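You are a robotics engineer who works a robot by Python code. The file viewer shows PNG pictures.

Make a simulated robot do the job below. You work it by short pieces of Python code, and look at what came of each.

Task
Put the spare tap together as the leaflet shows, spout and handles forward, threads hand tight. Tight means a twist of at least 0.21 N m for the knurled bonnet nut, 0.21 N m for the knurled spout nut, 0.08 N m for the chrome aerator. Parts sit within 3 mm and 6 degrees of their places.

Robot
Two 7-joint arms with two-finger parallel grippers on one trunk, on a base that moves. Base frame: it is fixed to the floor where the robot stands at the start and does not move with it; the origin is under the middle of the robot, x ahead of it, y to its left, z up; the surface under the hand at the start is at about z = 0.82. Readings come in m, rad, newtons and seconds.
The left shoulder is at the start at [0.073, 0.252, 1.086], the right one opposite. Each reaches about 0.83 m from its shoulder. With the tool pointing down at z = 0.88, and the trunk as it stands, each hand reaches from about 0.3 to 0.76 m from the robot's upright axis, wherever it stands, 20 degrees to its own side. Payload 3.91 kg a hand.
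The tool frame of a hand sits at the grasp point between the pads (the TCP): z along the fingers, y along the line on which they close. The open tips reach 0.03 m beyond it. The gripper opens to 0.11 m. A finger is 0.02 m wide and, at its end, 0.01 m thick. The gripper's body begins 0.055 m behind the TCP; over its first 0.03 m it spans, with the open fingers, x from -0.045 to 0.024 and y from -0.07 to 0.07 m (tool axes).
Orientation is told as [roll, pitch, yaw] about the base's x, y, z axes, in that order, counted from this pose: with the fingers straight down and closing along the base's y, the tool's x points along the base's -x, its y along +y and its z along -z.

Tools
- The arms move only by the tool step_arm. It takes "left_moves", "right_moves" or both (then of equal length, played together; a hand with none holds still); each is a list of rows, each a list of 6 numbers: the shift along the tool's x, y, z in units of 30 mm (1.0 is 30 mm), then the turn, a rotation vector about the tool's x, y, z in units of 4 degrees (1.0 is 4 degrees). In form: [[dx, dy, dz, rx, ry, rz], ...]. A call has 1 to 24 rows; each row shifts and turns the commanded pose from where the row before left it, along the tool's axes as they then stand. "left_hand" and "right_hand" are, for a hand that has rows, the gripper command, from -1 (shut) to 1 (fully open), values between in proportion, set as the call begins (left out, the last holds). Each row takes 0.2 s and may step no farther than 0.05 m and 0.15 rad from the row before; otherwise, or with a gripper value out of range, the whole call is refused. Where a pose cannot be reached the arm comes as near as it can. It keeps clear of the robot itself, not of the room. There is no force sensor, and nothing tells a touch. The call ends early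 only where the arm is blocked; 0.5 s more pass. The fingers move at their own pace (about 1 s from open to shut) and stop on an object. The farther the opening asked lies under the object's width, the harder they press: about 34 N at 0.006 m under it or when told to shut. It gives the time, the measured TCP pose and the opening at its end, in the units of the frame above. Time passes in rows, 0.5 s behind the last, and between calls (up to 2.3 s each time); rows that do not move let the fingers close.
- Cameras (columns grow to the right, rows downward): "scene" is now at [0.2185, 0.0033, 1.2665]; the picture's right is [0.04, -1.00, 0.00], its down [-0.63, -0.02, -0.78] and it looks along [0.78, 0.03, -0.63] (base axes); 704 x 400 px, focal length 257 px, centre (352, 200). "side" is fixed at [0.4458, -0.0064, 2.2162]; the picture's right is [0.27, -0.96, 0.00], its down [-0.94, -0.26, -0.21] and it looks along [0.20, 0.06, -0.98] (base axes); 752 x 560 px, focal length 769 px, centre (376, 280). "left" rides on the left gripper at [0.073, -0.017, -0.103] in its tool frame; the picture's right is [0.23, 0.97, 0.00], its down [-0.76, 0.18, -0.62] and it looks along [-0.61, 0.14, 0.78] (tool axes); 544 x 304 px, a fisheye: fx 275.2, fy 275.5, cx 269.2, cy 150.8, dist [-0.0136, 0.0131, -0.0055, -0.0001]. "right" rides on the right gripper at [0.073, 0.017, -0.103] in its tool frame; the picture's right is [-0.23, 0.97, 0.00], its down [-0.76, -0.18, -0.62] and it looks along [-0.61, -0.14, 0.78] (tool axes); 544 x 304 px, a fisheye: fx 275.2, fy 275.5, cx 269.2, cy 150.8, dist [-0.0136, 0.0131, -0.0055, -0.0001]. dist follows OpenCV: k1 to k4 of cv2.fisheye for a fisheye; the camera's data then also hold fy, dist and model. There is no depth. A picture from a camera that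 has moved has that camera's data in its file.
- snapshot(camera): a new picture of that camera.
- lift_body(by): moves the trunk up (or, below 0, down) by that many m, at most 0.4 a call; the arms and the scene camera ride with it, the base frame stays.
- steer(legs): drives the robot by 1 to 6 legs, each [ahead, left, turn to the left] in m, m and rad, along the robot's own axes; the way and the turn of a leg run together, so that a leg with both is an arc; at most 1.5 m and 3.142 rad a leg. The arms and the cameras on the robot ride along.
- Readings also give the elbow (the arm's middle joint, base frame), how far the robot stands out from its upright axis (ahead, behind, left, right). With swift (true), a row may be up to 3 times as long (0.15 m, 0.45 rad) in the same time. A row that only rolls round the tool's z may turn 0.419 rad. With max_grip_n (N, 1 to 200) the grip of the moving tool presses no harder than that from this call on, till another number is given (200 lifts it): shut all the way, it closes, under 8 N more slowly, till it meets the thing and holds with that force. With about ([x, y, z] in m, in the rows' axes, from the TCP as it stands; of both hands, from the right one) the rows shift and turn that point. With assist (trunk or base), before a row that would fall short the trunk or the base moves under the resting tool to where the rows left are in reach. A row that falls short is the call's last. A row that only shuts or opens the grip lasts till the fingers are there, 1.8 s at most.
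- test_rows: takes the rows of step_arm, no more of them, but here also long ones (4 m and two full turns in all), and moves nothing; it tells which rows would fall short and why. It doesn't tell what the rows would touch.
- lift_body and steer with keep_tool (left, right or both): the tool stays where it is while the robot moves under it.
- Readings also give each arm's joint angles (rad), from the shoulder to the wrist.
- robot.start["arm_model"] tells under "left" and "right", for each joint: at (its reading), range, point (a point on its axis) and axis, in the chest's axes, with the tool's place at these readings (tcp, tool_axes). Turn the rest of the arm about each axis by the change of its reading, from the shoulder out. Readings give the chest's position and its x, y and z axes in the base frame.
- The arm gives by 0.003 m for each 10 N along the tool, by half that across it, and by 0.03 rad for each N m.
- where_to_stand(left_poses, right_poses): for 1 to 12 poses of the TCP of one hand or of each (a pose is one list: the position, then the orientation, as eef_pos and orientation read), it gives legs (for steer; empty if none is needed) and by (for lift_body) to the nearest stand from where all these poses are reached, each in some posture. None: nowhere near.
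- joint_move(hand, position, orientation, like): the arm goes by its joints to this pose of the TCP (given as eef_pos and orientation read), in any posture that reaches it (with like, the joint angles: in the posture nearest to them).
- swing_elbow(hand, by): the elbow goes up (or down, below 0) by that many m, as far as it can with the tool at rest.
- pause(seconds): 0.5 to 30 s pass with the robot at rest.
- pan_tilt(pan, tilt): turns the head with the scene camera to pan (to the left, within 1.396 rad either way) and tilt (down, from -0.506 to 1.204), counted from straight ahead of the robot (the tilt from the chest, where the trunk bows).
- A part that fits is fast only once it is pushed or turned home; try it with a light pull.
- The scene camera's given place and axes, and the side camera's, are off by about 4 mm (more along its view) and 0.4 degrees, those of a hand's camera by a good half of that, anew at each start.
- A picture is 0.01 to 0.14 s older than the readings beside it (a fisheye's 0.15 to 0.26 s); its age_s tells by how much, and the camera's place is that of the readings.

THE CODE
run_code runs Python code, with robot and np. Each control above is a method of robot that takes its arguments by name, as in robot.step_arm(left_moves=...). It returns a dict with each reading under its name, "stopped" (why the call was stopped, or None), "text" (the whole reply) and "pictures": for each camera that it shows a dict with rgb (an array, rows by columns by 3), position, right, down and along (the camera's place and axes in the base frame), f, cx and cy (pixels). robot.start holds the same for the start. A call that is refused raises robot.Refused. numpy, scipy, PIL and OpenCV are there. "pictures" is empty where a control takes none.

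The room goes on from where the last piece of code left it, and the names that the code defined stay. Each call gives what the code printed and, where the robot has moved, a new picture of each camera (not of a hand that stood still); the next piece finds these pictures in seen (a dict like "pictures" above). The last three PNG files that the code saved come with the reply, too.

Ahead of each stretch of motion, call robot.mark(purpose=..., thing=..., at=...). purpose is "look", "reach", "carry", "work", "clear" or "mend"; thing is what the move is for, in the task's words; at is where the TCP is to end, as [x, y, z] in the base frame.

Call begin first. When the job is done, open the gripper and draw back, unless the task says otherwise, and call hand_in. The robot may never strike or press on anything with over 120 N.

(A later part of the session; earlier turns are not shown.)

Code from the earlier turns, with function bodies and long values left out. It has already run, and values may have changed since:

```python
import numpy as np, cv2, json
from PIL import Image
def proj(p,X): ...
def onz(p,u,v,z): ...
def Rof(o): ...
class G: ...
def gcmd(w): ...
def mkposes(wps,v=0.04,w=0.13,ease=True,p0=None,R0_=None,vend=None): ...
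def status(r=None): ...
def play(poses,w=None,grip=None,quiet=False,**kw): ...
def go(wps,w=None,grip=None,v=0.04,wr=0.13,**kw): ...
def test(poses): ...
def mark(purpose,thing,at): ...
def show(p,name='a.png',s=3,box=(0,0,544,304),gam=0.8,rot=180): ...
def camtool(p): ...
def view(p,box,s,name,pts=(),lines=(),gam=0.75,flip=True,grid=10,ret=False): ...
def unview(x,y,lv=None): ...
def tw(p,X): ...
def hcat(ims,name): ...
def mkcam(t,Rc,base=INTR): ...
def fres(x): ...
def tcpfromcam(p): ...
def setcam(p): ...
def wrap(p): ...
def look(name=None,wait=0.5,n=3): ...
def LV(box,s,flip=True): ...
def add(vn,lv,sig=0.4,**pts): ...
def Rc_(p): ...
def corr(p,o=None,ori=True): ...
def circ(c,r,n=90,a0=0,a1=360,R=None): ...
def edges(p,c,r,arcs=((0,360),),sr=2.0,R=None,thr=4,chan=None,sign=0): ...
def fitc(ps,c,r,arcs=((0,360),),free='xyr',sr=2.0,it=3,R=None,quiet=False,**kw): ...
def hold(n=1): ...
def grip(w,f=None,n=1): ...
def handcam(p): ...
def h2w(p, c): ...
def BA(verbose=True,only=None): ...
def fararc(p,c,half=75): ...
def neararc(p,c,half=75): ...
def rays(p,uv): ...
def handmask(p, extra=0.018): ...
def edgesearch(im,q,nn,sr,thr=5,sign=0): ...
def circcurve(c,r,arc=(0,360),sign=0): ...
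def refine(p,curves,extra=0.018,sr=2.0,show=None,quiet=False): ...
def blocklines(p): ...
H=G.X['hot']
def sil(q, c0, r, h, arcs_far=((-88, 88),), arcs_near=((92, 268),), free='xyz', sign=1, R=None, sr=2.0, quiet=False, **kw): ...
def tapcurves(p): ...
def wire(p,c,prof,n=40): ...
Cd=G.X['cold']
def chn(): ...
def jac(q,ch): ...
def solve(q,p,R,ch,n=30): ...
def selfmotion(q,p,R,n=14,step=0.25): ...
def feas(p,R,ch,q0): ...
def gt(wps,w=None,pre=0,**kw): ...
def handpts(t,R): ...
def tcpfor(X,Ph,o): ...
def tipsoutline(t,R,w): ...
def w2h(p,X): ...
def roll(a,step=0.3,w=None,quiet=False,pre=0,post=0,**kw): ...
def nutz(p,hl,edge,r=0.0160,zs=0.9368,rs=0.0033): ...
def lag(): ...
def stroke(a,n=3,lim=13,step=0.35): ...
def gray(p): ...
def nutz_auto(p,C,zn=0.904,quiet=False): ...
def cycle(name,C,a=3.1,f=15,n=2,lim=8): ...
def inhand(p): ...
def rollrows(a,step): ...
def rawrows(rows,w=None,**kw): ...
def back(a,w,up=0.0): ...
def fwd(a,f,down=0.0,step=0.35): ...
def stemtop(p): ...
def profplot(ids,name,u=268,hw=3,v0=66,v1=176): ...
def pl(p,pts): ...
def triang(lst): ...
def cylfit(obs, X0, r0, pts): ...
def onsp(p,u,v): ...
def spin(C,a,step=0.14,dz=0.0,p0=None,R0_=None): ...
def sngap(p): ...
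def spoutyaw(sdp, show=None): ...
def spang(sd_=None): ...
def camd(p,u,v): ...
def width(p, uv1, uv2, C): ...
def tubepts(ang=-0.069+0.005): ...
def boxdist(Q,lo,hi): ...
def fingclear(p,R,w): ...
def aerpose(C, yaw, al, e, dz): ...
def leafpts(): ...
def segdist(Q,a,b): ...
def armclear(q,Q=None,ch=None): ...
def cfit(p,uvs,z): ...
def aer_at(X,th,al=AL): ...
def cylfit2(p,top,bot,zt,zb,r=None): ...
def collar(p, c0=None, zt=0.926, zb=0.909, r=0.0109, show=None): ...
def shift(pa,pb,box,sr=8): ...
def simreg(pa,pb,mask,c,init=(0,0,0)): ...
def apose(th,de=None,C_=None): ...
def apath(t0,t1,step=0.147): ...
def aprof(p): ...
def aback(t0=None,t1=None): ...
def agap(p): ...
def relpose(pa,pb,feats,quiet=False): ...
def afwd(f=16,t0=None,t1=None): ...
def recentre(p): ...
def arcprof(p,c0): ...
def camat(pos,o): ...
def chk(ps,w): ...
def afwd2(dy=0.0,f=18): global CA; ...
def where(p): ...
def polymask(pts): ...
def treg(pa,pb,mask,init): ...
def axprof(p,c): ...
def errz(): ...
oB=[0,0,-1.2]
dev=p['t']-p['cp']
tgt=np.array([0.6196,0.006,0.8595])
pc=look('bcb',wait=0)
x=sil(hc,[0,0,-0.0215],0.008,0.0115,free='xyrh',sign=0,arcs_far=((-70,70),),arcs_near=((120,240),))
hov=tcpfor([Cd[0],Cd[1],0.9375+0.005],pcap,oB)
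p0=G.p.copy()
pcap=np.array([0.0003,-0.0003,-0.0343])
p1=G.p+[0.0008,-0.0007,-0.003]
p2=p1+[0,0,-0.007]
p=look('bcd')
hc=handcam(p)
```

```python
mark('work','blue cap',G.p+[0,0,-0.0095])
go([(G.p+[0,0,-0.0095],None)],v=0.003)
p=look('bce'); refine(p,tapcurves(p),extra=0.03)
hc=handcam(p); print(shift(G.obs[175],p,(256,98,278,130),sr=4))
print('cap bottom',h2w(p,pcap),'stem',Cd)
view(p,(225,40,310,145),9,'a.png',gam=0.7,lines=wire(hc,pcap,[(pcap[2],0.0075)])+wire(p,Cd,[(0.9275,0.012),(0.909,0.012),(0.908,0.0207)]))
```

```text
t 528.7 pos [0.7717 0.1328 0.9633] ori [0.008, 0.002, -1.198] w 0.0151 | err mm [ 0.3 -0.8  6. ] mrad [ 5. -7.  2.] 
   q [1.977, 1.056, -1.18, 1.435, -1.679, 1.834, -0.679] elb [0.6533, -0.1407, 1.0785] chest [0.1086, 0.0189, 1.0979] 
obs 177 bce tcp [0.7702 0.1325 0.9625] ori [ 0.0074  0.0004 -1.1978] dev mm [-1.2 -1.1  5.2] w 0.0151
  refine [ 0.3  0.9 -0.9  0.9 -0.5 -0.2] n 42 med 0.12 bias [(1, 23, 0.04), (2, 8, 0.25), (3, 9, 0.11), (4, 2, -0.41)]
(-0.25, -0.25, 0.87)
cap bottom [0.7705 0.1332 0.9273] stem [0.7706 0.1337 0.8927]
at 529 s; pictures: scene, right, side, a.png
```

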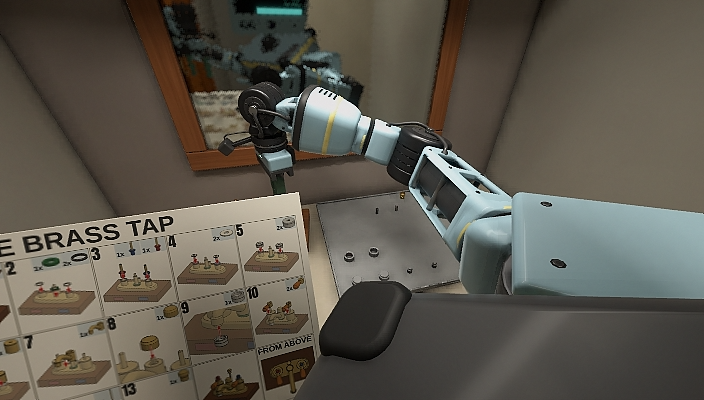

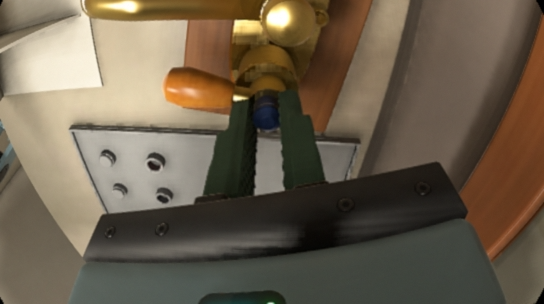

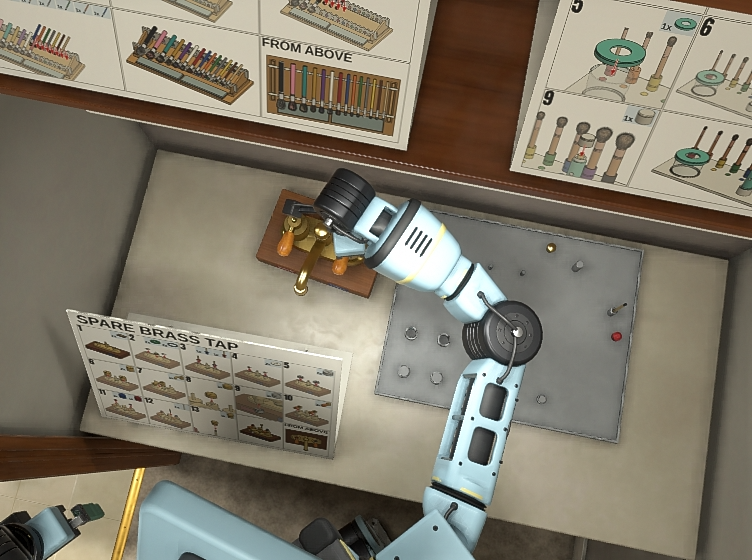

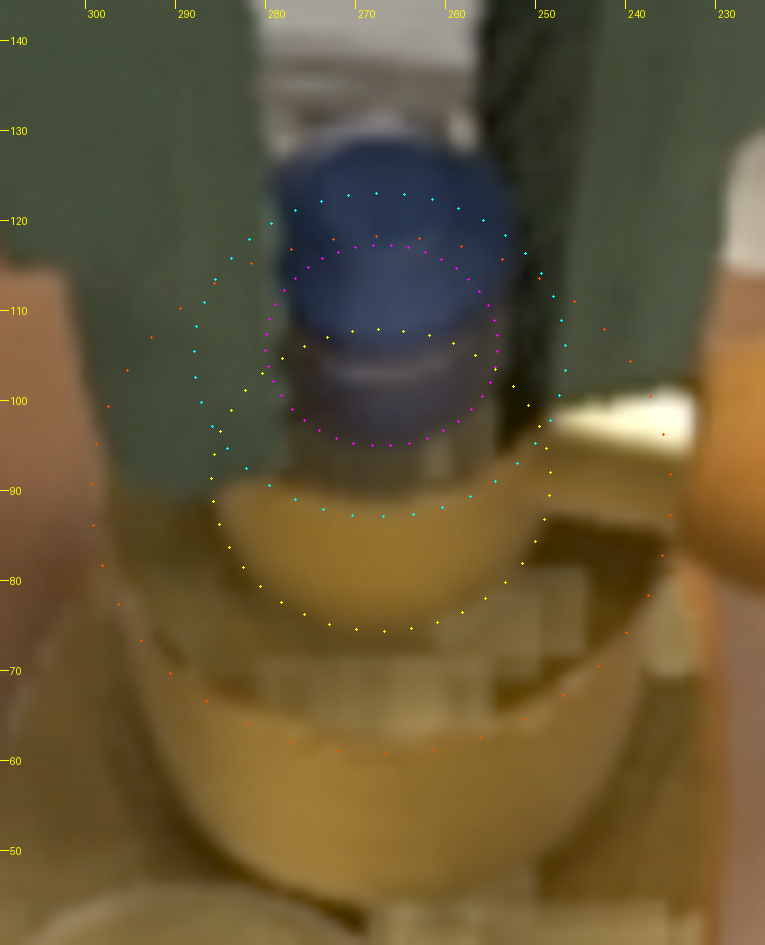

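```python
mark('work','blue cap',G.p+[0,0,0.0063])
play([(G.p+[0,0,0.0035],G.R),(G.p+[0,0,0.0063],G.R)])
p=look('bcf'); refine(p,tapcurves(p),extra=0.03)
print('cap bottom',h2w(p,pcap),shift(G.obs[177],p,(250,70,285,92),sr=4),shift(G.obs[177],p,(165,65,235,110),sr=4))
hcat([view(G.obs[i],(235,60,305,140),8,None,gam=0.7,ret=True) for i in (-2,-1)],'a.png')
```

```text
t 529.9 pos [0.7692 0.1322 0.9651] ori [0.002, 0.0, -1.198] w 0.0151 | err mm [-2.2 -1.4  1.5] mrad [ 1. -2.  2.] 
   q [1.983, 1.052, -1.178, 1.431, -1.677, 1.843, -0.679] elb [0.6506, -0.1407, 1.0746] chest [0.1099, 0.0177, 1.0978] 
obs 178 bcf tcp [0.7704 0.134  0.9644] ori [ 0.0034  0.0006 -1.1977] dev mm [-1.   0.4  0.8] w 0.0151
  refine [ 0.3 -0.2 -0.5 -0.4 -0.2  0.3] n 42 med 0.12 bias [(1, 23, 0.06), (2, 8, -0.11), (3, 9, 0.22), (4, 2, -0.51)]
cap bottom [0.7706 0.1335 0.9296] (0.25, -1.0, 0.83) (0.25, -2.5, 0.97)
at 530 s; pictures: scene, side, a.png
```

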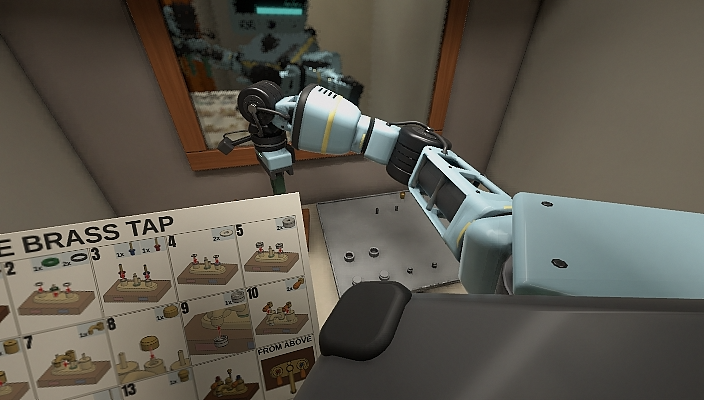

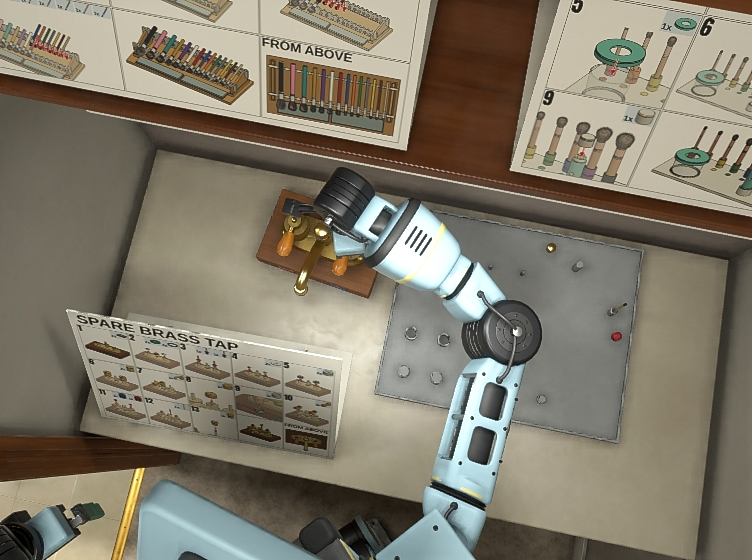

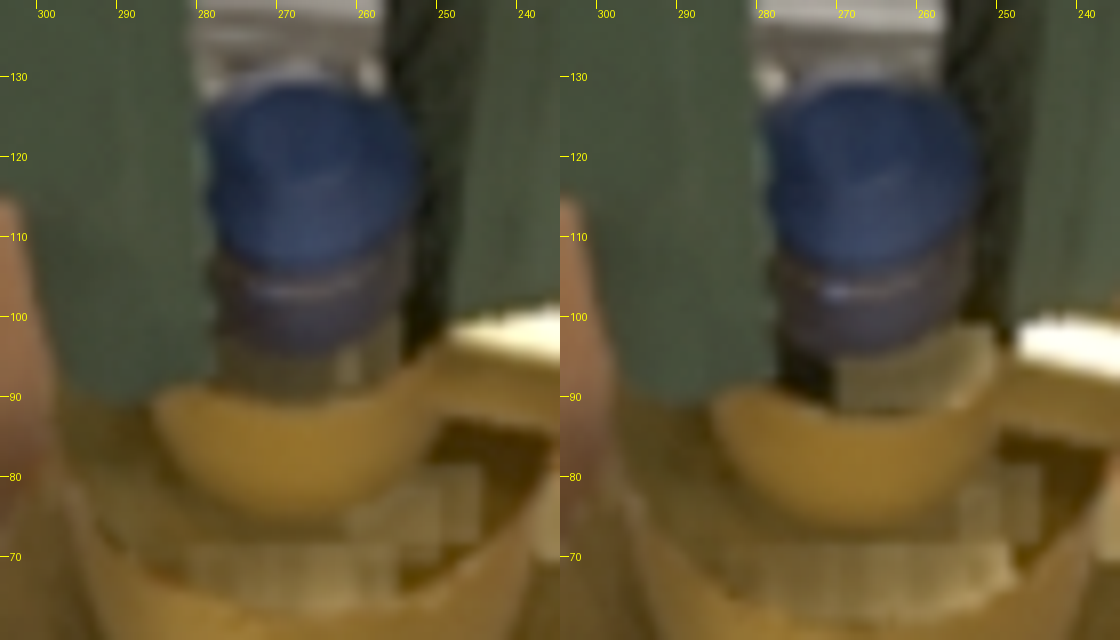

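```python
mark('work','blue cap',G.p+[0,0,-0.0098])
play(mkposes([(G.p+[0,0,-0.0098],None)],v=0.003),w=0.0,grip=34)
p=look('bcg'); refine(p,tapcurves(p),extra=0.03)
print('cap bottom',h2w(p,pcap),shift(G.obs[177],p,(250,70,285,92),sr=4),shift(G.obs[177],p,(256,98,278,130),sr=4))
hcat([view(G.obs[i],(235,60,305,140),8,None,gam=0.7,ret=True) for i in (177,-1)],'a.png')
```

```text
t 531.5 pos [0.7705 0.1328 0.9638] ori [0.01, 0.001, -1.197] w 0.0145 | err mm [-0.9 -0.8 10. ] mrad [ 5. -9.  3.] 
   q [1.976, 1.056, -1.176, 1.435, -1.681, 1.833, -0.679] elb [0.6561, -0.1405, 1.0731] chest [0.1077, 0.0184, 1.0976] 
obs 179 bcg tcp [0.7702 0.1341 0.962 ] ori [ 0.0079  0.0041 -1.1976] dev mm [-1.2  0.5  8.2] w 0.0145
  refine [ 0.4 -0.4 -0.2 -0.6 -0.2  0.2] n 42 med 0.09 bias [(1, 23, 0.04), (2, 8, -0.11), (3, 10, 0.15), (4, 1, -0.92)]
cap bottom [0.7706 0.1335 0.9274] (0.25, 0.0, 0.99) (0.0, 0.0, 0.96)
at 532 s; pictures: scene, side, a.png
```

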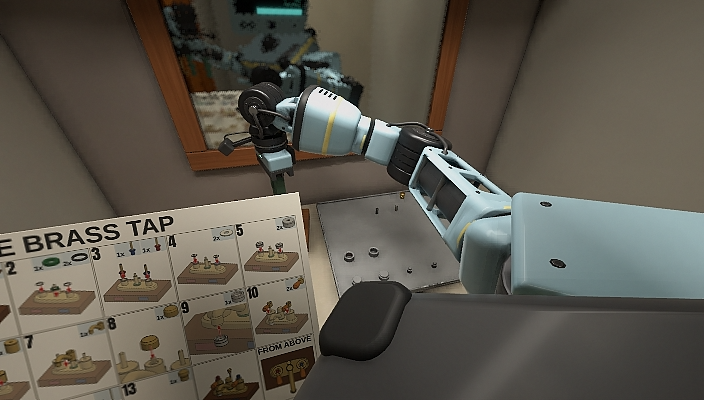

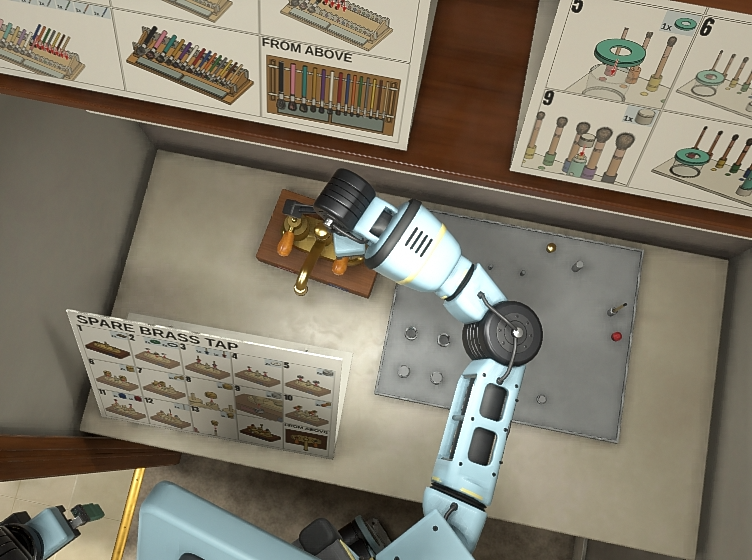

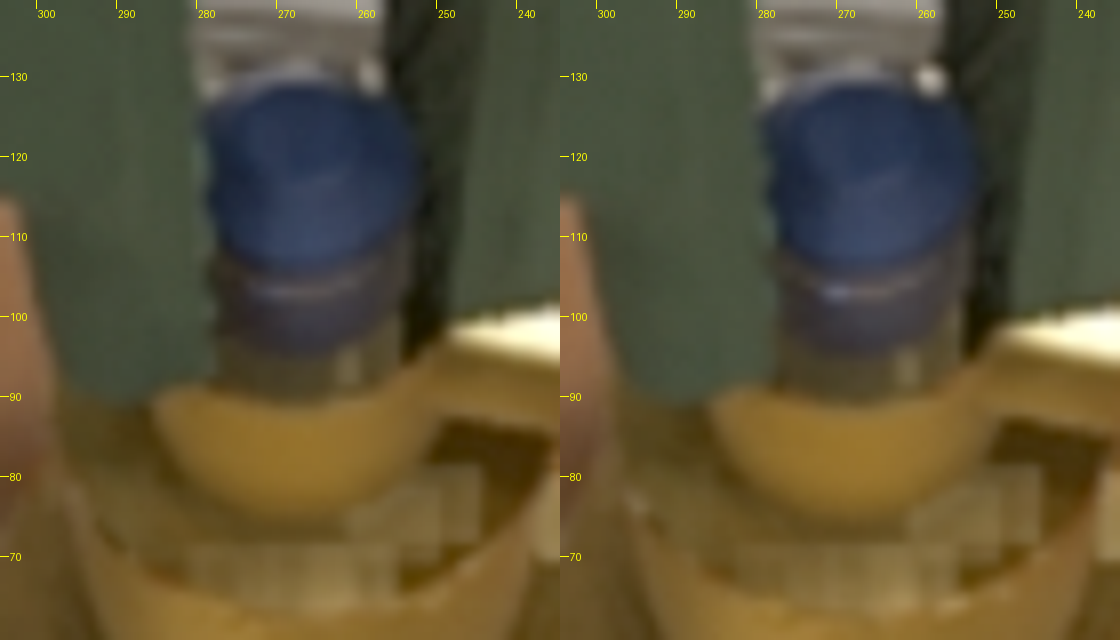

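```python
sd=robot.snapshot(camera='side')['pictures']['side']
Image.fromarray(sd['rgb'][230:380,530:660]).resize((910,1050),Image.BICUBIC).save('b.png')
o=G.obs[169]
RC=np.array([0.7462,-0.3698,0.8425]); RD=np.array([0.789,-0.354,0.9128])
ims=[view(G.obs[i],(0,30,110,200),5,None,ret=True,lines=wire(G.obs[i],RC,[(0.838,0.008),(0.826,0.0075)],24)+[proj(G.obs[i],[[RD[0],RD[1],z] for z in np.arange(0.826,0.9129,0.0062)])]) for i in (162,169,170)]
hcat(ims,'a.png')
for uv in ((643,250),(618,441),(617,337)): print(onz(sd,*uv,0.836))
print(onz(sd,617,337,0.84), onz(sd,612,313,0.84))
```

```text
[ 0.9173 -0.3892  0.836 ]
[ 0.5655 -0.4142  0.836 ]
[ 0.7455 -0.3754  0.836 ]
[ 0.7446 -0.3744  0.84  ] [ 0.7852 -0.3568  0.84  ]
at 532 s; pictures: b.png, a.png
```

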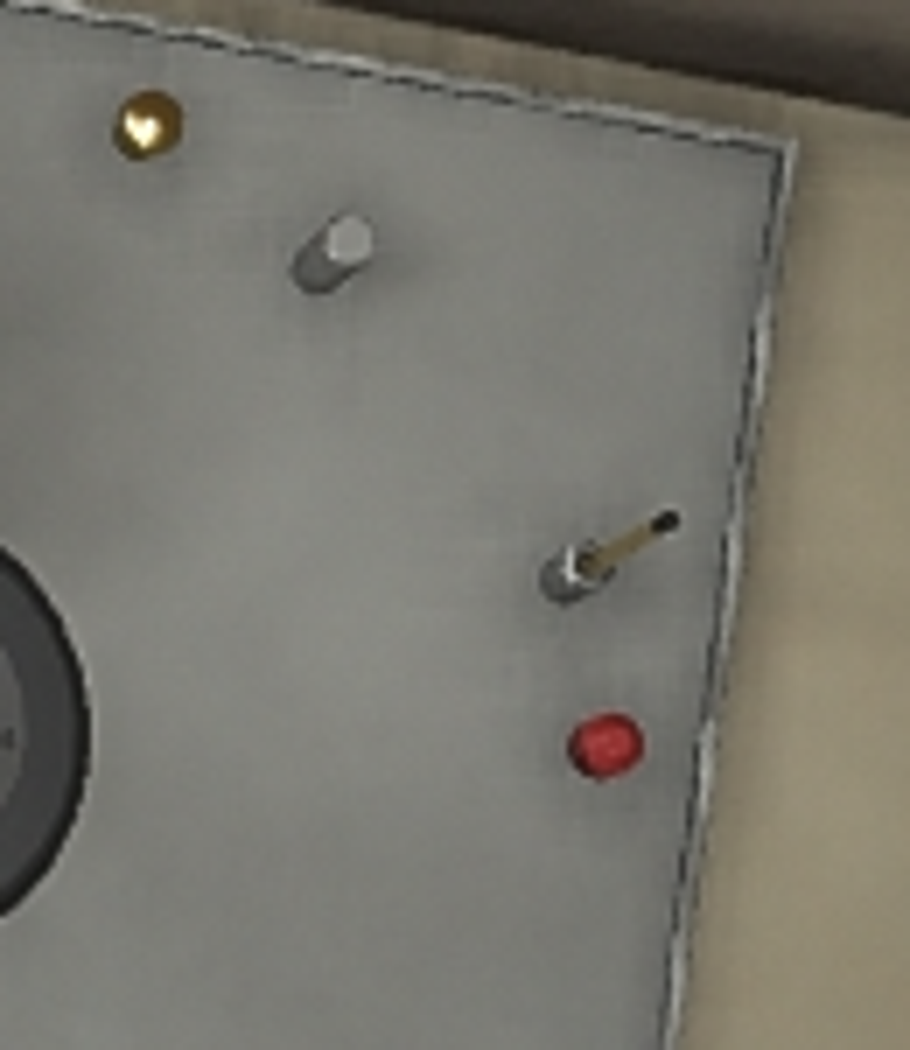

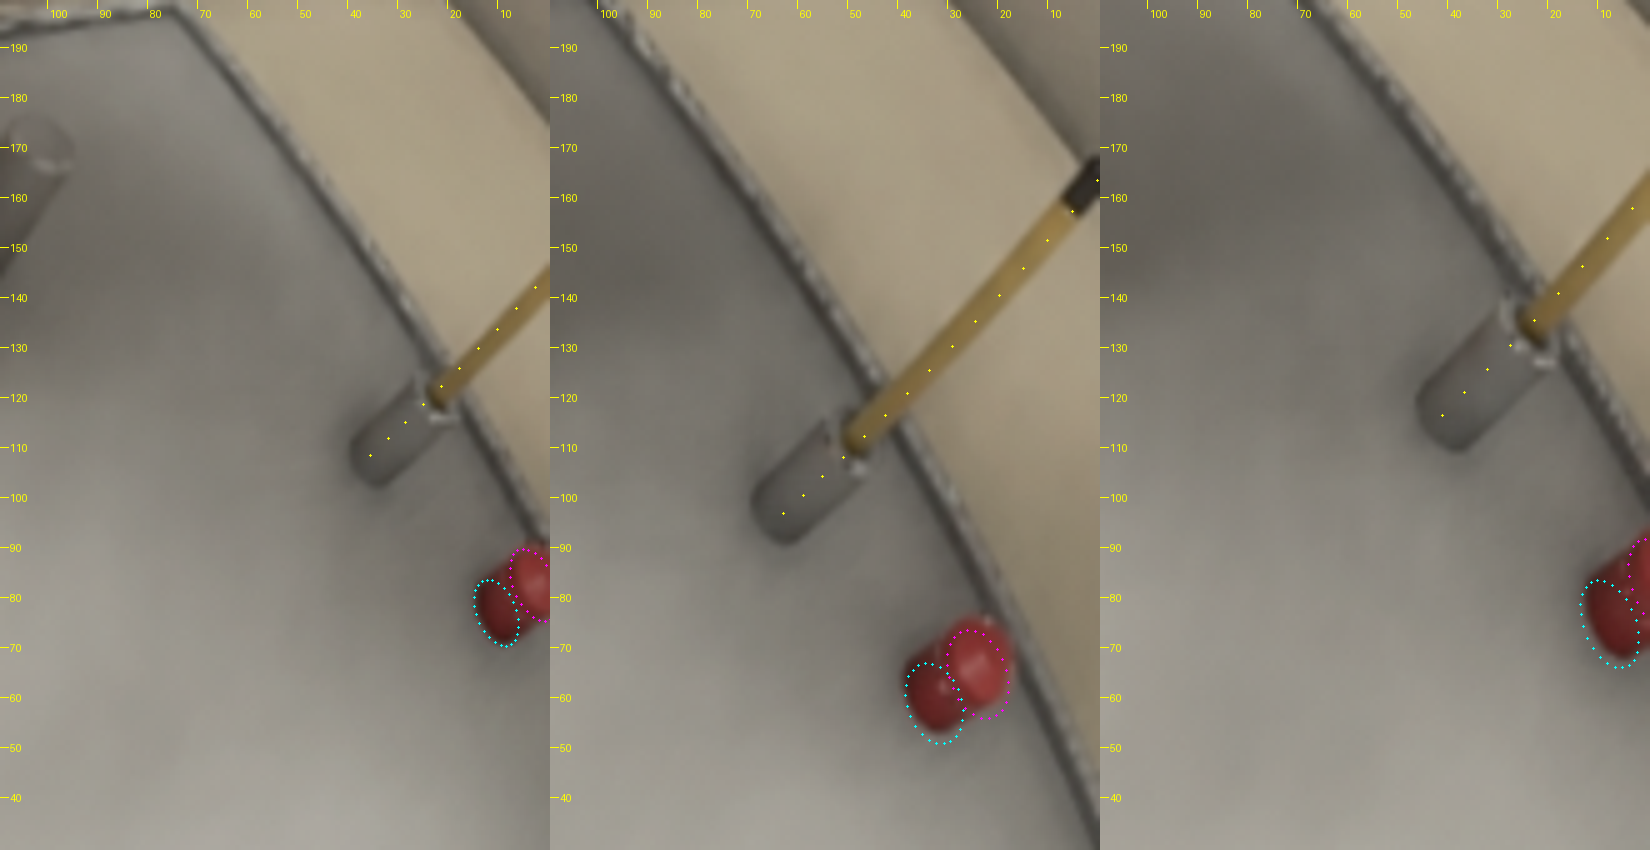

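```python
p0=G.p+[0,0,0.0072]
mark('clear','blue cap',p0+[0,0,0.025])
play([(G.p+[0,0,0.004],G.R),(p0,G.R)],quiet=True)
play(hold(1)+[(p0+[0,0,0.008],G.R),(p0+[0,0,0.025],G.R)],w=0.024,quiet=True)
RC=np.array([0.748,-0.3705,0.838]); oR=[0,0,-2.05]
tgt=np.array([RC[0],RC[1],0.887])
mark('reach','red cap',tgt)
gt([((0.768,0.11,1.005),[0,0,-1.22]),((0.745,-0.15,0.99),[0,0,-1.65]),((0.74,-0.345,0.96),[0,0,-2.0]),((0.747,-0.369,0.92),oR),(tgt,oR)],w=0.024)
p=look('rca')
x=sil(p,RC,0.008,0.0115,free='xy',sign=0,arcs_far=((-100,100),),arcs_near=((110,250),))
cb,rb=fitc(p,[x[0],x[1],0.826],0.0075,arcs=((-5,130),),free='xy')
u,v=proj(p,RC); view(p,(u-60,v-50,u+60,v+50),8,'a.png',lines=wire(p,cb,[(0.838,0.008),(0.826,0.0075)]))
```

```text
t 537.5 pos [ 0.7495 -0.37    0.887 ] ori [-0.001, 0.003, -2.049] w 0.0238 | err mm [1.5 0.5 0. ] mrad [ 3. -0.  1.] 
   q [2.04, 2.182, -1.595, 1.566, -1.532, 1.492, -0.798] elb [0.448, -0.4292, 1.0994] chest [0.109, 0.0175, 1.1011] 
obs 180 rca tcp [ 0.7488 -0.3698  0.8864] ori [ 0.0003  0.0041 -2.0493] dev mm [ 0.8  0.7 -0.6] w 0.0238
  sil [ 0.7462 -0.372   0.838 ] dia 16.00 h 11.50 n 85 med 0.22
  circle [ 0.7466 -0.3715  0.826 ] dia 15.00 n 33 med 0.08
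at 538 s; pictures: scene, right, side, a.png
```

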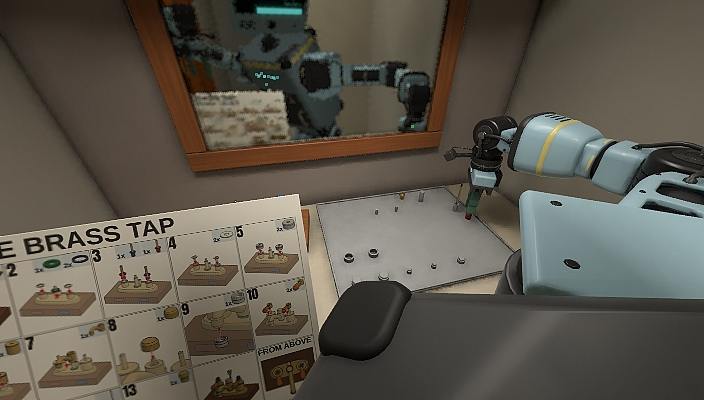

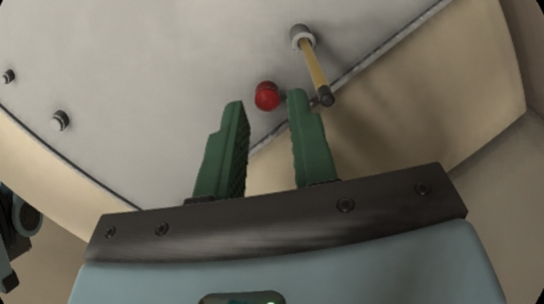

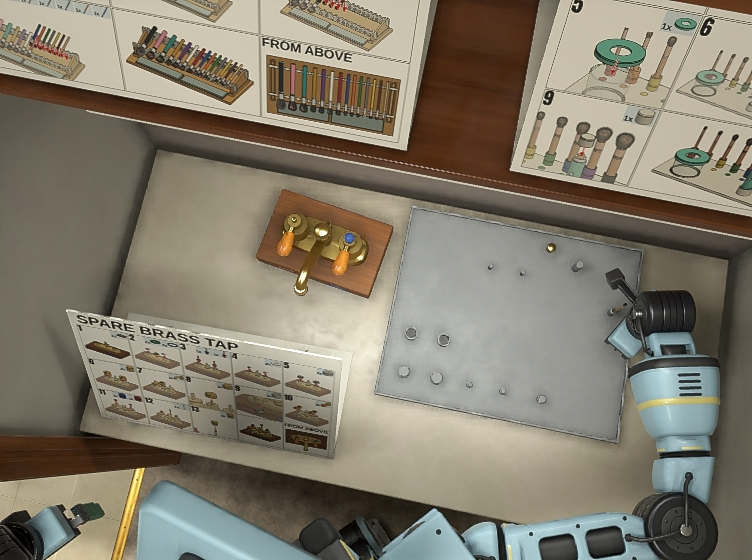

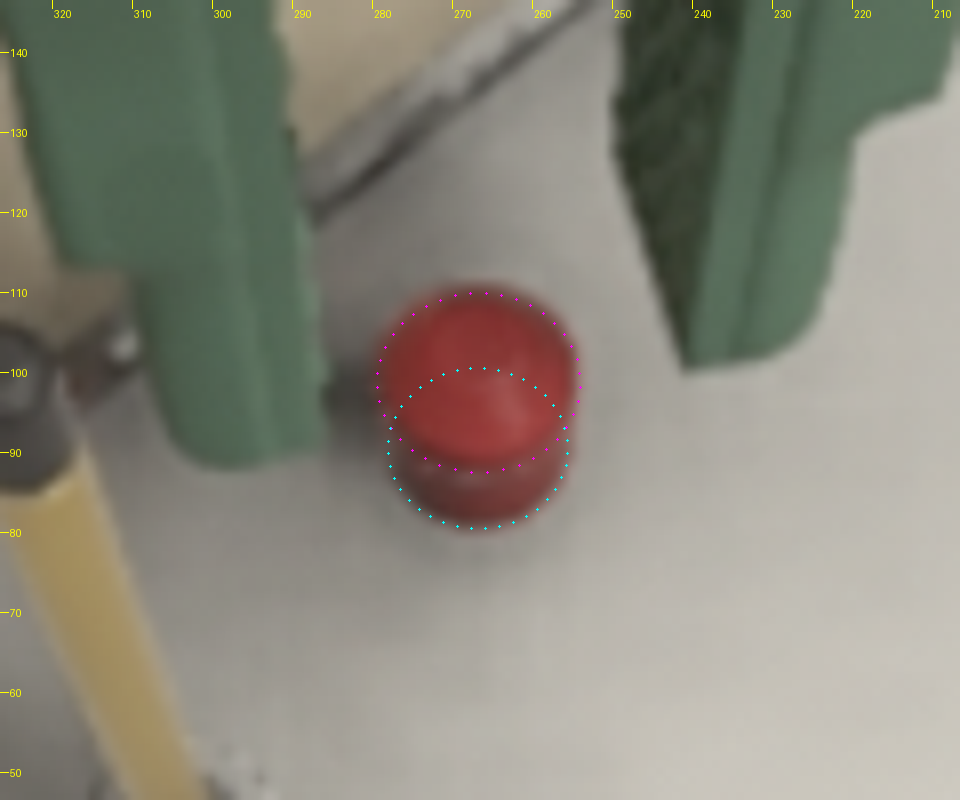

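```python
p=G.obs[180]
A_,B_=onz(p,286,119.5,0.826),onz(p,262,139,0.826); C_=onz(p,440,2,0.826); print(A_,B_,C_)
n_=np.cross(A_-B_,[0,0,1]); n_/=np.linalg.norm(n_); n_*=np.sign(n_[1]); print('wall normal',n_,'dist',(cb-A_)@n_)
Rr=Rof(oR); cen_=np.array([cb[0],cb[1],0])
print('finger corners to wall mm',[round(((cen_+Rr@np.array([sx*0.0095,sy*0.0215,0]))-A_)[:2]@n_[:2]*1000,1) for sx in (1,-1) for sy in (1,-1)])
rt,e=triang([(p,326,99),(G.obs[169],-1.5,166)]); print('rod top',rt,e)
rt=onz(p,326,99,0.9128); print(rt,'in tool',((rt-cen_)@Rr*1000).round(1), 'holder top',onz(p,302,38,0.85))
view(p,(280,15,350,115),9,'a.png',gam=0.6)
```

```text
[ 0.7421 -0.3977  0.826 ] [ 0.7177 -0.3995  0.826 ] [ 0.8793 -0.3899  0.826 ]
wall normal [-0.0732  0.9973 -0.    ] dist 0.025825502548889965
finger corners to wall mm [np.float64(22.6), np.float64(45.2), np.float64(6.5), np.float64(29.0)]
rod top [ 0.7885 -0.3525  0.916 ] [np.float64(0.41), np.float64(0.41)]
[ 0.7876 -0.3545  0.9128] in tool [  34.    28.6 -912.8] holder top [ 0.7889 -0.3509  0.85  ]
at 538 s; pictures: a.png
```

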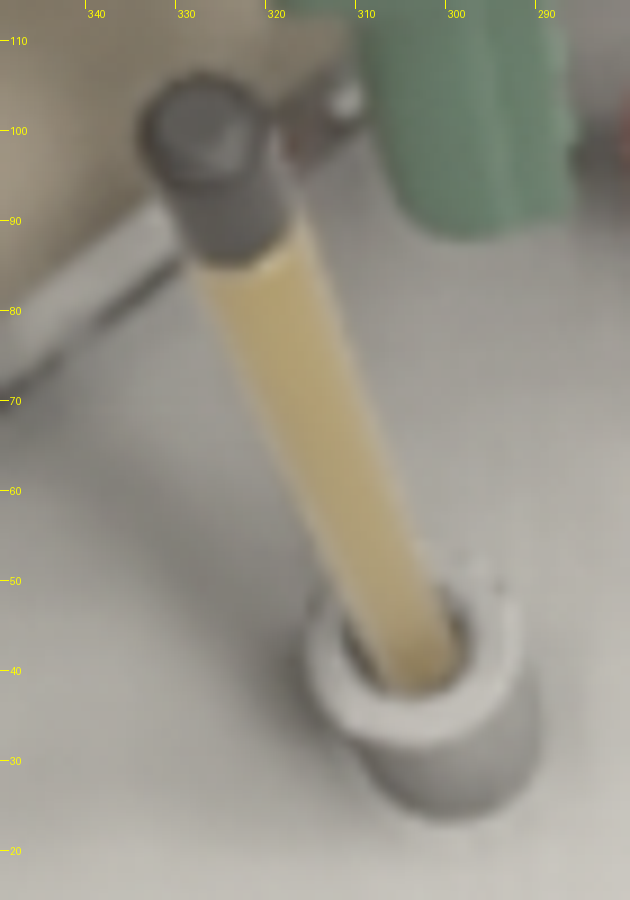

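```python
dev=p['t']-p['cp']; G.p=G.p+dev*0.8
tgt=np.array([cb[0],cb[1],0.860])
mark('reach','red cap',tgt)
go([(tgt,[0,-0.002,-2.05])],v=0.015,quiet=True)
grip(0.0,26)
pc=look('rcb',wait=0); hc=handcam(pc)
zf=0.826-(pc['t'][2]+pc['tcp'][2])/2; print(zf)
cb2,rb=fitc(hc,[0.0,0,zf],0.0075,arcs=((115,245),),free='xyr')
cb2,rb=fitc(hc,[0.0,0,zf],0.0075,arcs=((115,245),),free='xy')
hcat([view(G.obs[i],(235,75,300,145),9,None,gam=0.55,ret=True) for i in (174,-1)],'a.png')
```

```text
t 539.9 pos [ 0.7464 -0.3723  0.8615] ori [0.003, -0.002, -2.048] w 0.0151 | err mm [-0.2 -0.8  1.5] mrad [-1. -3.  2.] 
   q [2.056, 2.183, -1.672, 1.567, -1.546, 1.429, -0.798] elb [0.447, -0.4324, 1.0934] chest [0.1087, 0.0185, 1.0986] 
obs 181 rcb tcp [ 0.7463 -0.3708  0.8602] ori [ 0.0038 -0.0009 -2.0481] dev mm [-0.3  0.7  0.2] w 0.0151
-0.03485253660275356
  circle [-0.0002 -0.0003 -0.0349] dia 15.94 n 32 med 0.09
  circle [-0.0007 -0.0002 -0.0349] dia 15.00 n 31 med 0.12
at 540 s; pictures: scene, right, side, a.png
```

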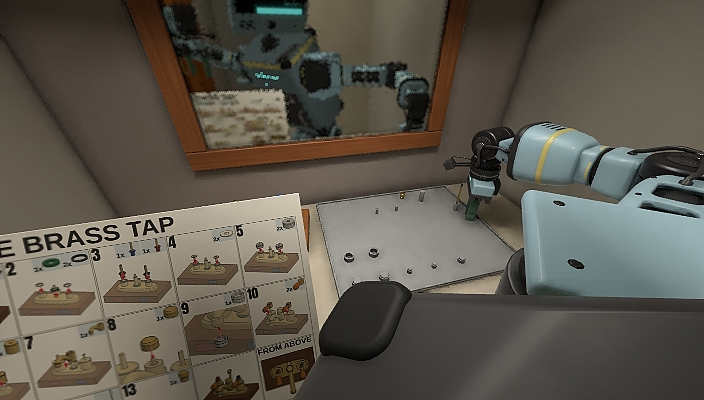

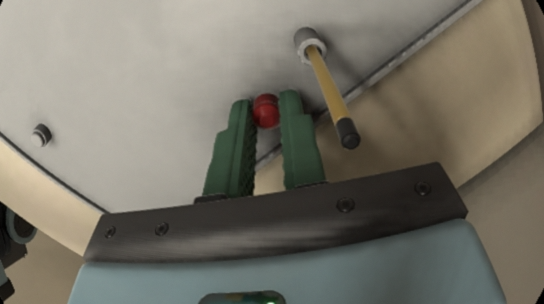

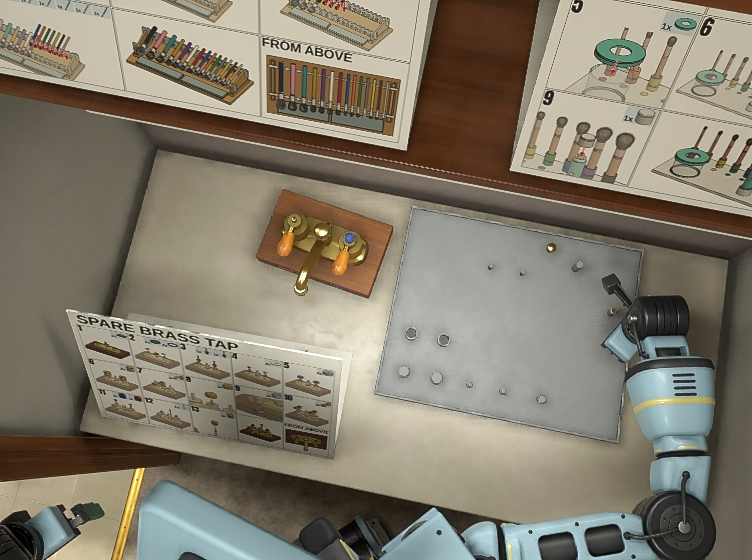

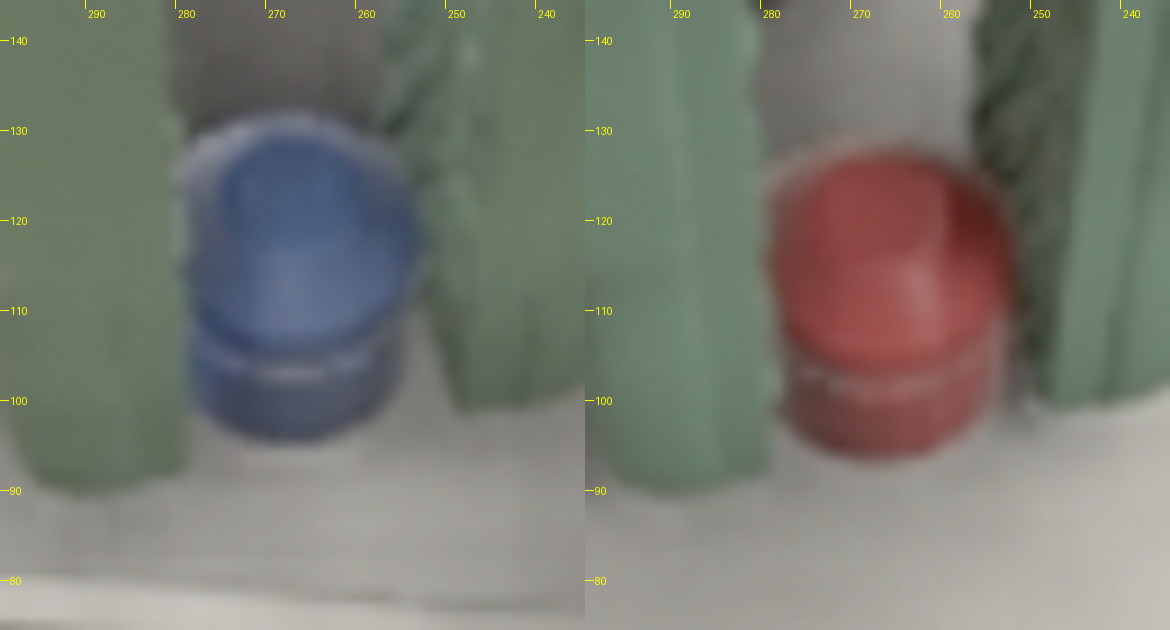

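```python
pcap=np.array([-0.0006,-0.0003,-0.0349])
hov=tcpfor([H[0],H[1],0.9375+0.005],pcap,oB); print(hov)
mark('carry','red cap',hov)
p0=G.p.copy()
gt([(p0+[0,0,0.012],oR),(p0+[-0.003,-0.001,0.045],oR),((0.738,-0.355,0.965),[0,0,-2.02]),((0.745,-0.15,0.998),[0,0,-1.7]),((0.768,0.12,1.005),[0,0,-1.3]),(hov+[-0.001,-0.015,0.018],oB),(hov,oB)],v=0.04)
p=look('rcc'); refine(p,tapcurves(p),extra=0.03)
hc=handcam(p); print(shift(pc,p,(256,96,278,128),sr=4))
print('cap bottom',h2w(p,pcap),'stem',H)
view(p,(225,40,310,145),9,'a.png',gam=0.7,lines=wire(hc,pcap,[(pcap[2],0.0075),(pcap[2],0.004)])+wire(p,H,[(0.9375,0.0037),(0.9275,0.0037),(0.9275,0.012),(0.909,0.012),(0.908,0.0207)]))
```

```text
[0.7782 0.2354 0.9774]
t 544.4 pos [0.7757 0.234  0.9797] ori [0.0, 0.004, -1.201] w 0.0151 | err mm [-2.5 -1.4  2.3] mrad [ 4.  1. -1.] 
   q [2.129, 0.74, -1.335, 1.04, -1.681, 1.796, -0.737] elb [0.6413, -0.0354, 1.1043] chest [0.1086, 0.018, 1.0998] 
obs 182 rcc tcp [0.7752 0.2348 0.9783] ori [ 0.0005  0.0053 -1.2019] dev mm [-3.  -0.6  0.9] w 0.0151
  refine [ 1.5 -0.1 -0.7  0.1 -1.7  0.4] n 46 med 0.12 bias [(0, 20, 0.04), (2, 26, 0.17)]
(1.0, -0.25, 0.42)
cap bottom [0.7762 0.2353 0.9427] stem [0.7777 0.2358 0.8928]
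at 545 s; pictures: scene, right, side, a.png
```

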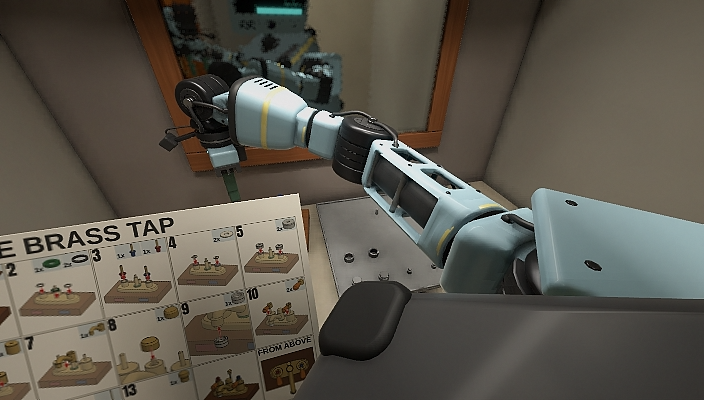

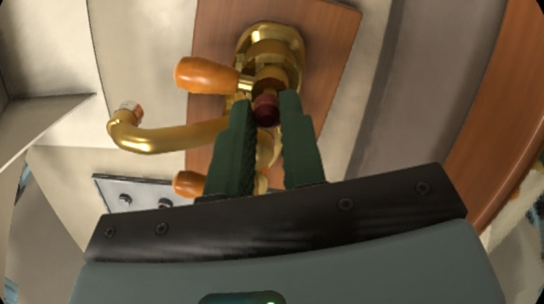

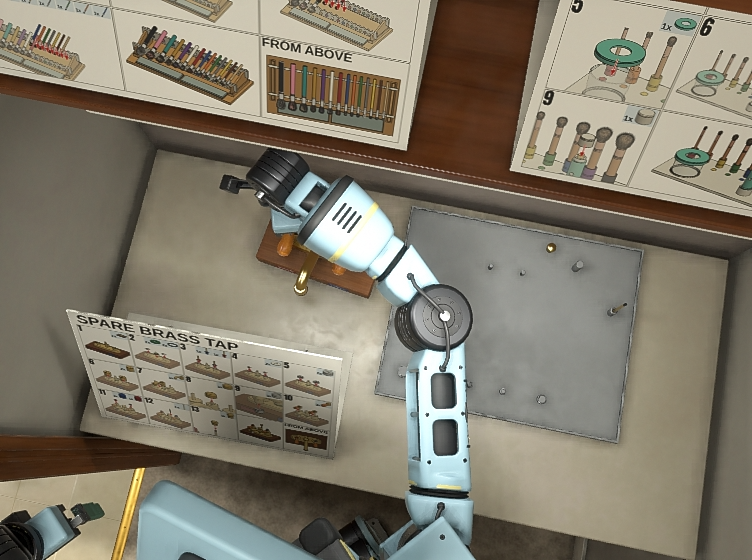

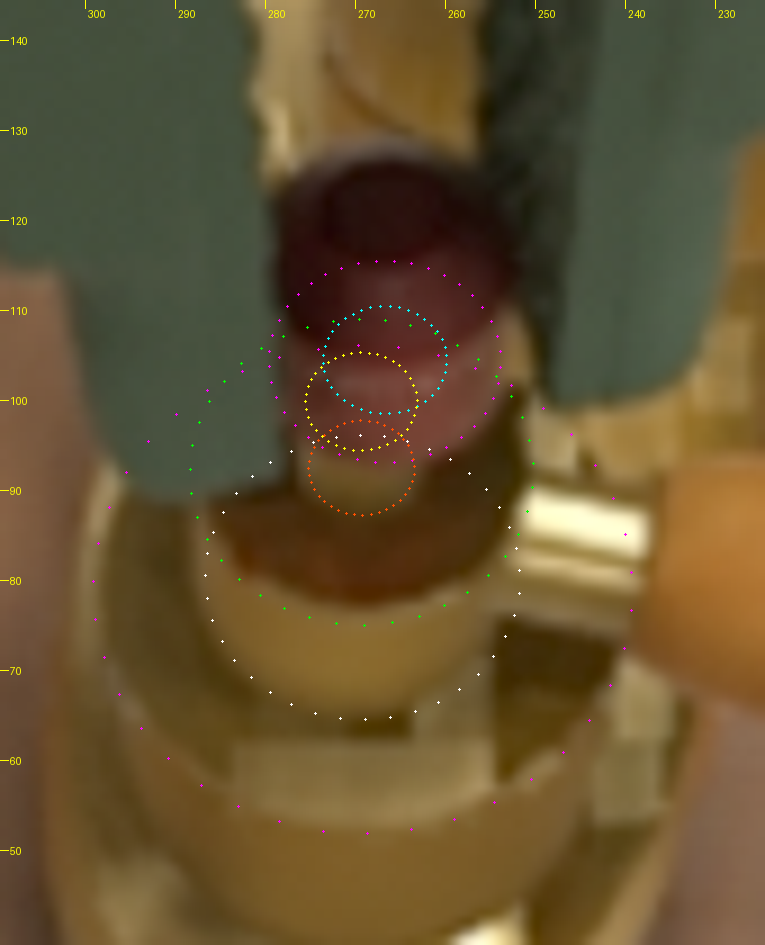

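```python
e0=errz()
p1=G.p+[0.0017,0.0006,-0.002]; p2=p1+[0,0,-0.0075]
mark('carry','red cap',G.p+[0.0017,0.0006,-0.021])
play([(p1,G.R)]+mkposes([(p2,G.R)],v=0.003,p0=p1))
p=look('rcd',wait=0); print(errz()-e0)
if errz()-e0<1.5:
    mark('work','red cap',G.p+[0,0,-0.0115])
    go([(G.p+[0,0,-0.0115],None)],v=0.003)
p=look('rce'); refine(p,tapcurves(p),extra=0.03)
hc=handcam(p); print(shift(G.obs[182],p,(256,96,278,128),sr=4))
print('cap bottom',h2w(p,pcap),'stem',H)
hcat([view(G.obs[i],(235,60,305,140),8,None,gam=0.7,ret=True) for i in (179,-1)],'a.png')
```

```text
t 546.1 pos [0.7793 0.2352 0.9723] ori [0.0, 0.004, -1.201] w 0.0151 | err mm [-0.6 -0.8  4.4] mrad [ 4.  1. -1.] 
   q [2.117, 0.737, -1.337, 1.03, -1.686, 1.78, -0.744] elb [0.6392, -0.0316, 1.101] chest [0.1083, 0.0178, 1.0998] 
obs 183 rcd tcp [0.7786 0.2342 0.9709] ori [-0.0001  0.0051 -1.2007] dev mm [-1.4 -1.8  3. ] w 0.0151
1.8000000000000238
obs 184 rce tcp [0.7796 0.2357 0.9688] ori [-0.0021  0.0045 -1.2002] dev mm [-0.3 -0.3  0.9] w 0.0151
  refine [-0.2  0.   0.4 -0.1  0.2 -1.1] n 43 med 0.09 bias [(0, 19, -0.05), (2, 24, -0.06)]
(0.0, 0.0, 0.99)
cap bottom [0.7788 0.2362 0.9343] stem [0.7777 0.2358 0.8928]
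at 547 s; pictures: scene, right, side, a.png
```

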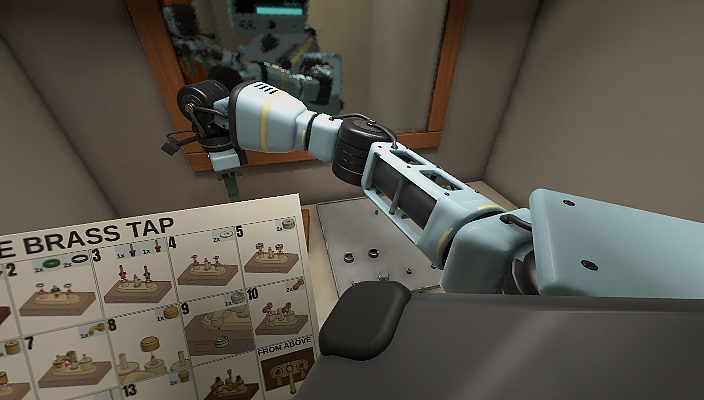

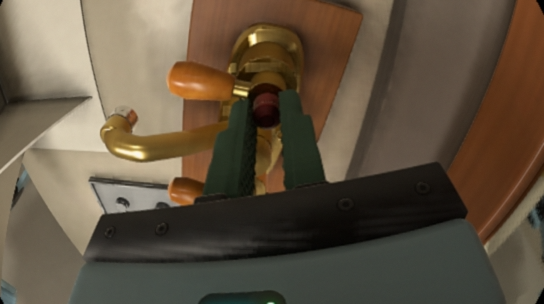

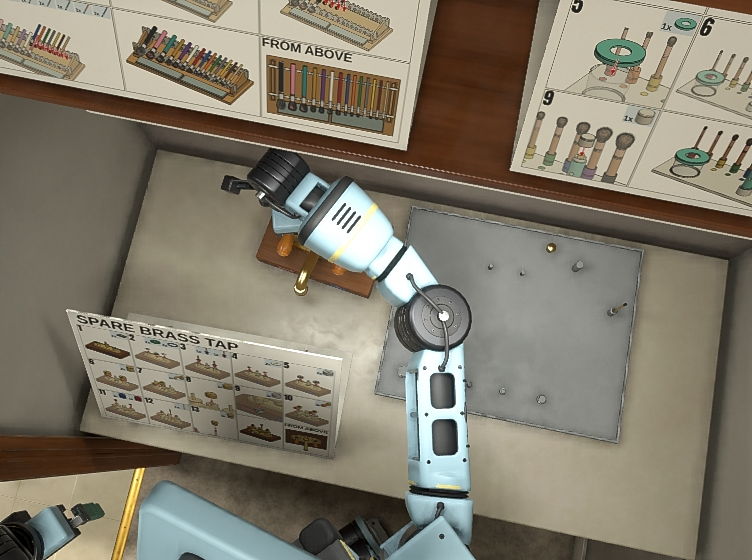

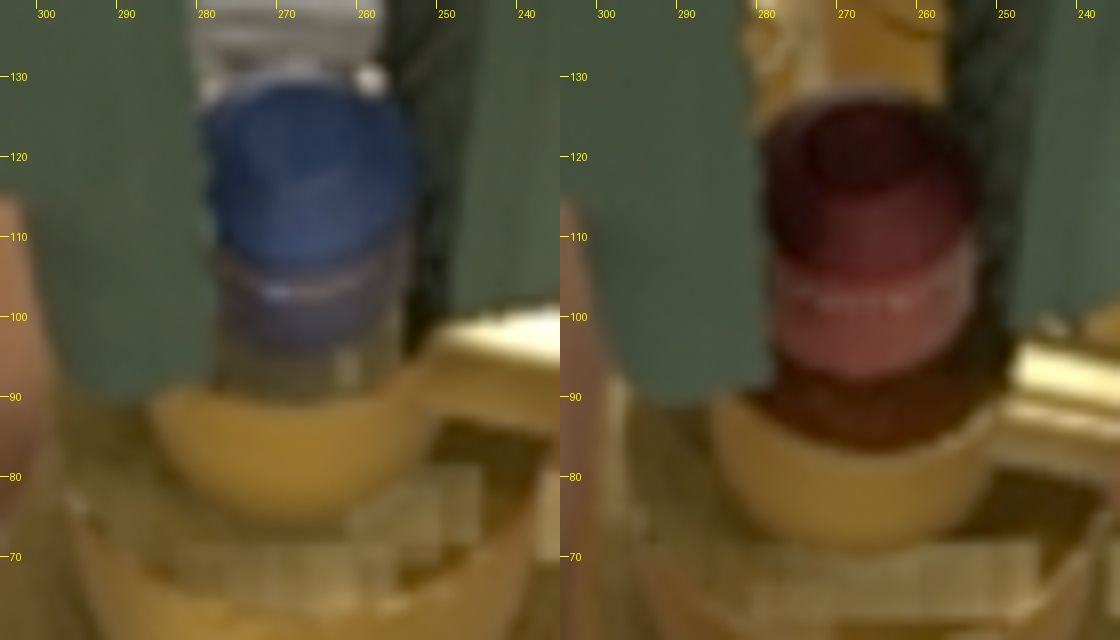

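```python
print(errz())
mark('work','red cap',G.p+[-0.0005,-0.0002,-0.012])
go([(G.p+[-0.0005,-0.0002,-0.012],None)],v=0.003)
p=look('rcf'); refine(p,tapcurves(p),extra=0.03)
hc=handcam(p); print(shift(G.obs[182],p,(256,96,278,128),sr=4))
print('cap bottom',h2w(p,pcap),'stem',H)
hcat([view(G.obs[i],(235,60,305,140),8,None,gam=0.7,ret=True) for i in (179,-1)],'a.png')
```

```text
0.9999999999997788
t 548.0 pos [0.7788 0.2335 0.9647] ori [0.003, 0.006, -1.2] w 0.0151 | err mm [-0.6 -2.3  8.8] mrad [ 7. -1. -0.] 
   q [2.101, 0.742, -1.335, 1.037, -1.688, 1.765, -0.742] elb [0.641, -0.0345, 1.095] chest [0.1076, 0.0176, 1.0996] 
obs 185 rcf tcp [0.7778 0.2354 0.9635] ori [ 0.0022  0.0061 -1.2009] dev mm [-1.6 -0.4  7.6] w 0.0151
  refine [ 0.9 -0.1 -1.   0.1 -0.8  0. ] n 43 med 0.13 bias [(0, 19, 0.1), (2, 24, 0.2)]
(0.0, 0.0, 0.97)
cap bottom [0.7782 0.236  0.9276] stem [0.7777 0.2358 0.8928]
at 549 s; pictures: scene, right, side, a.png
```

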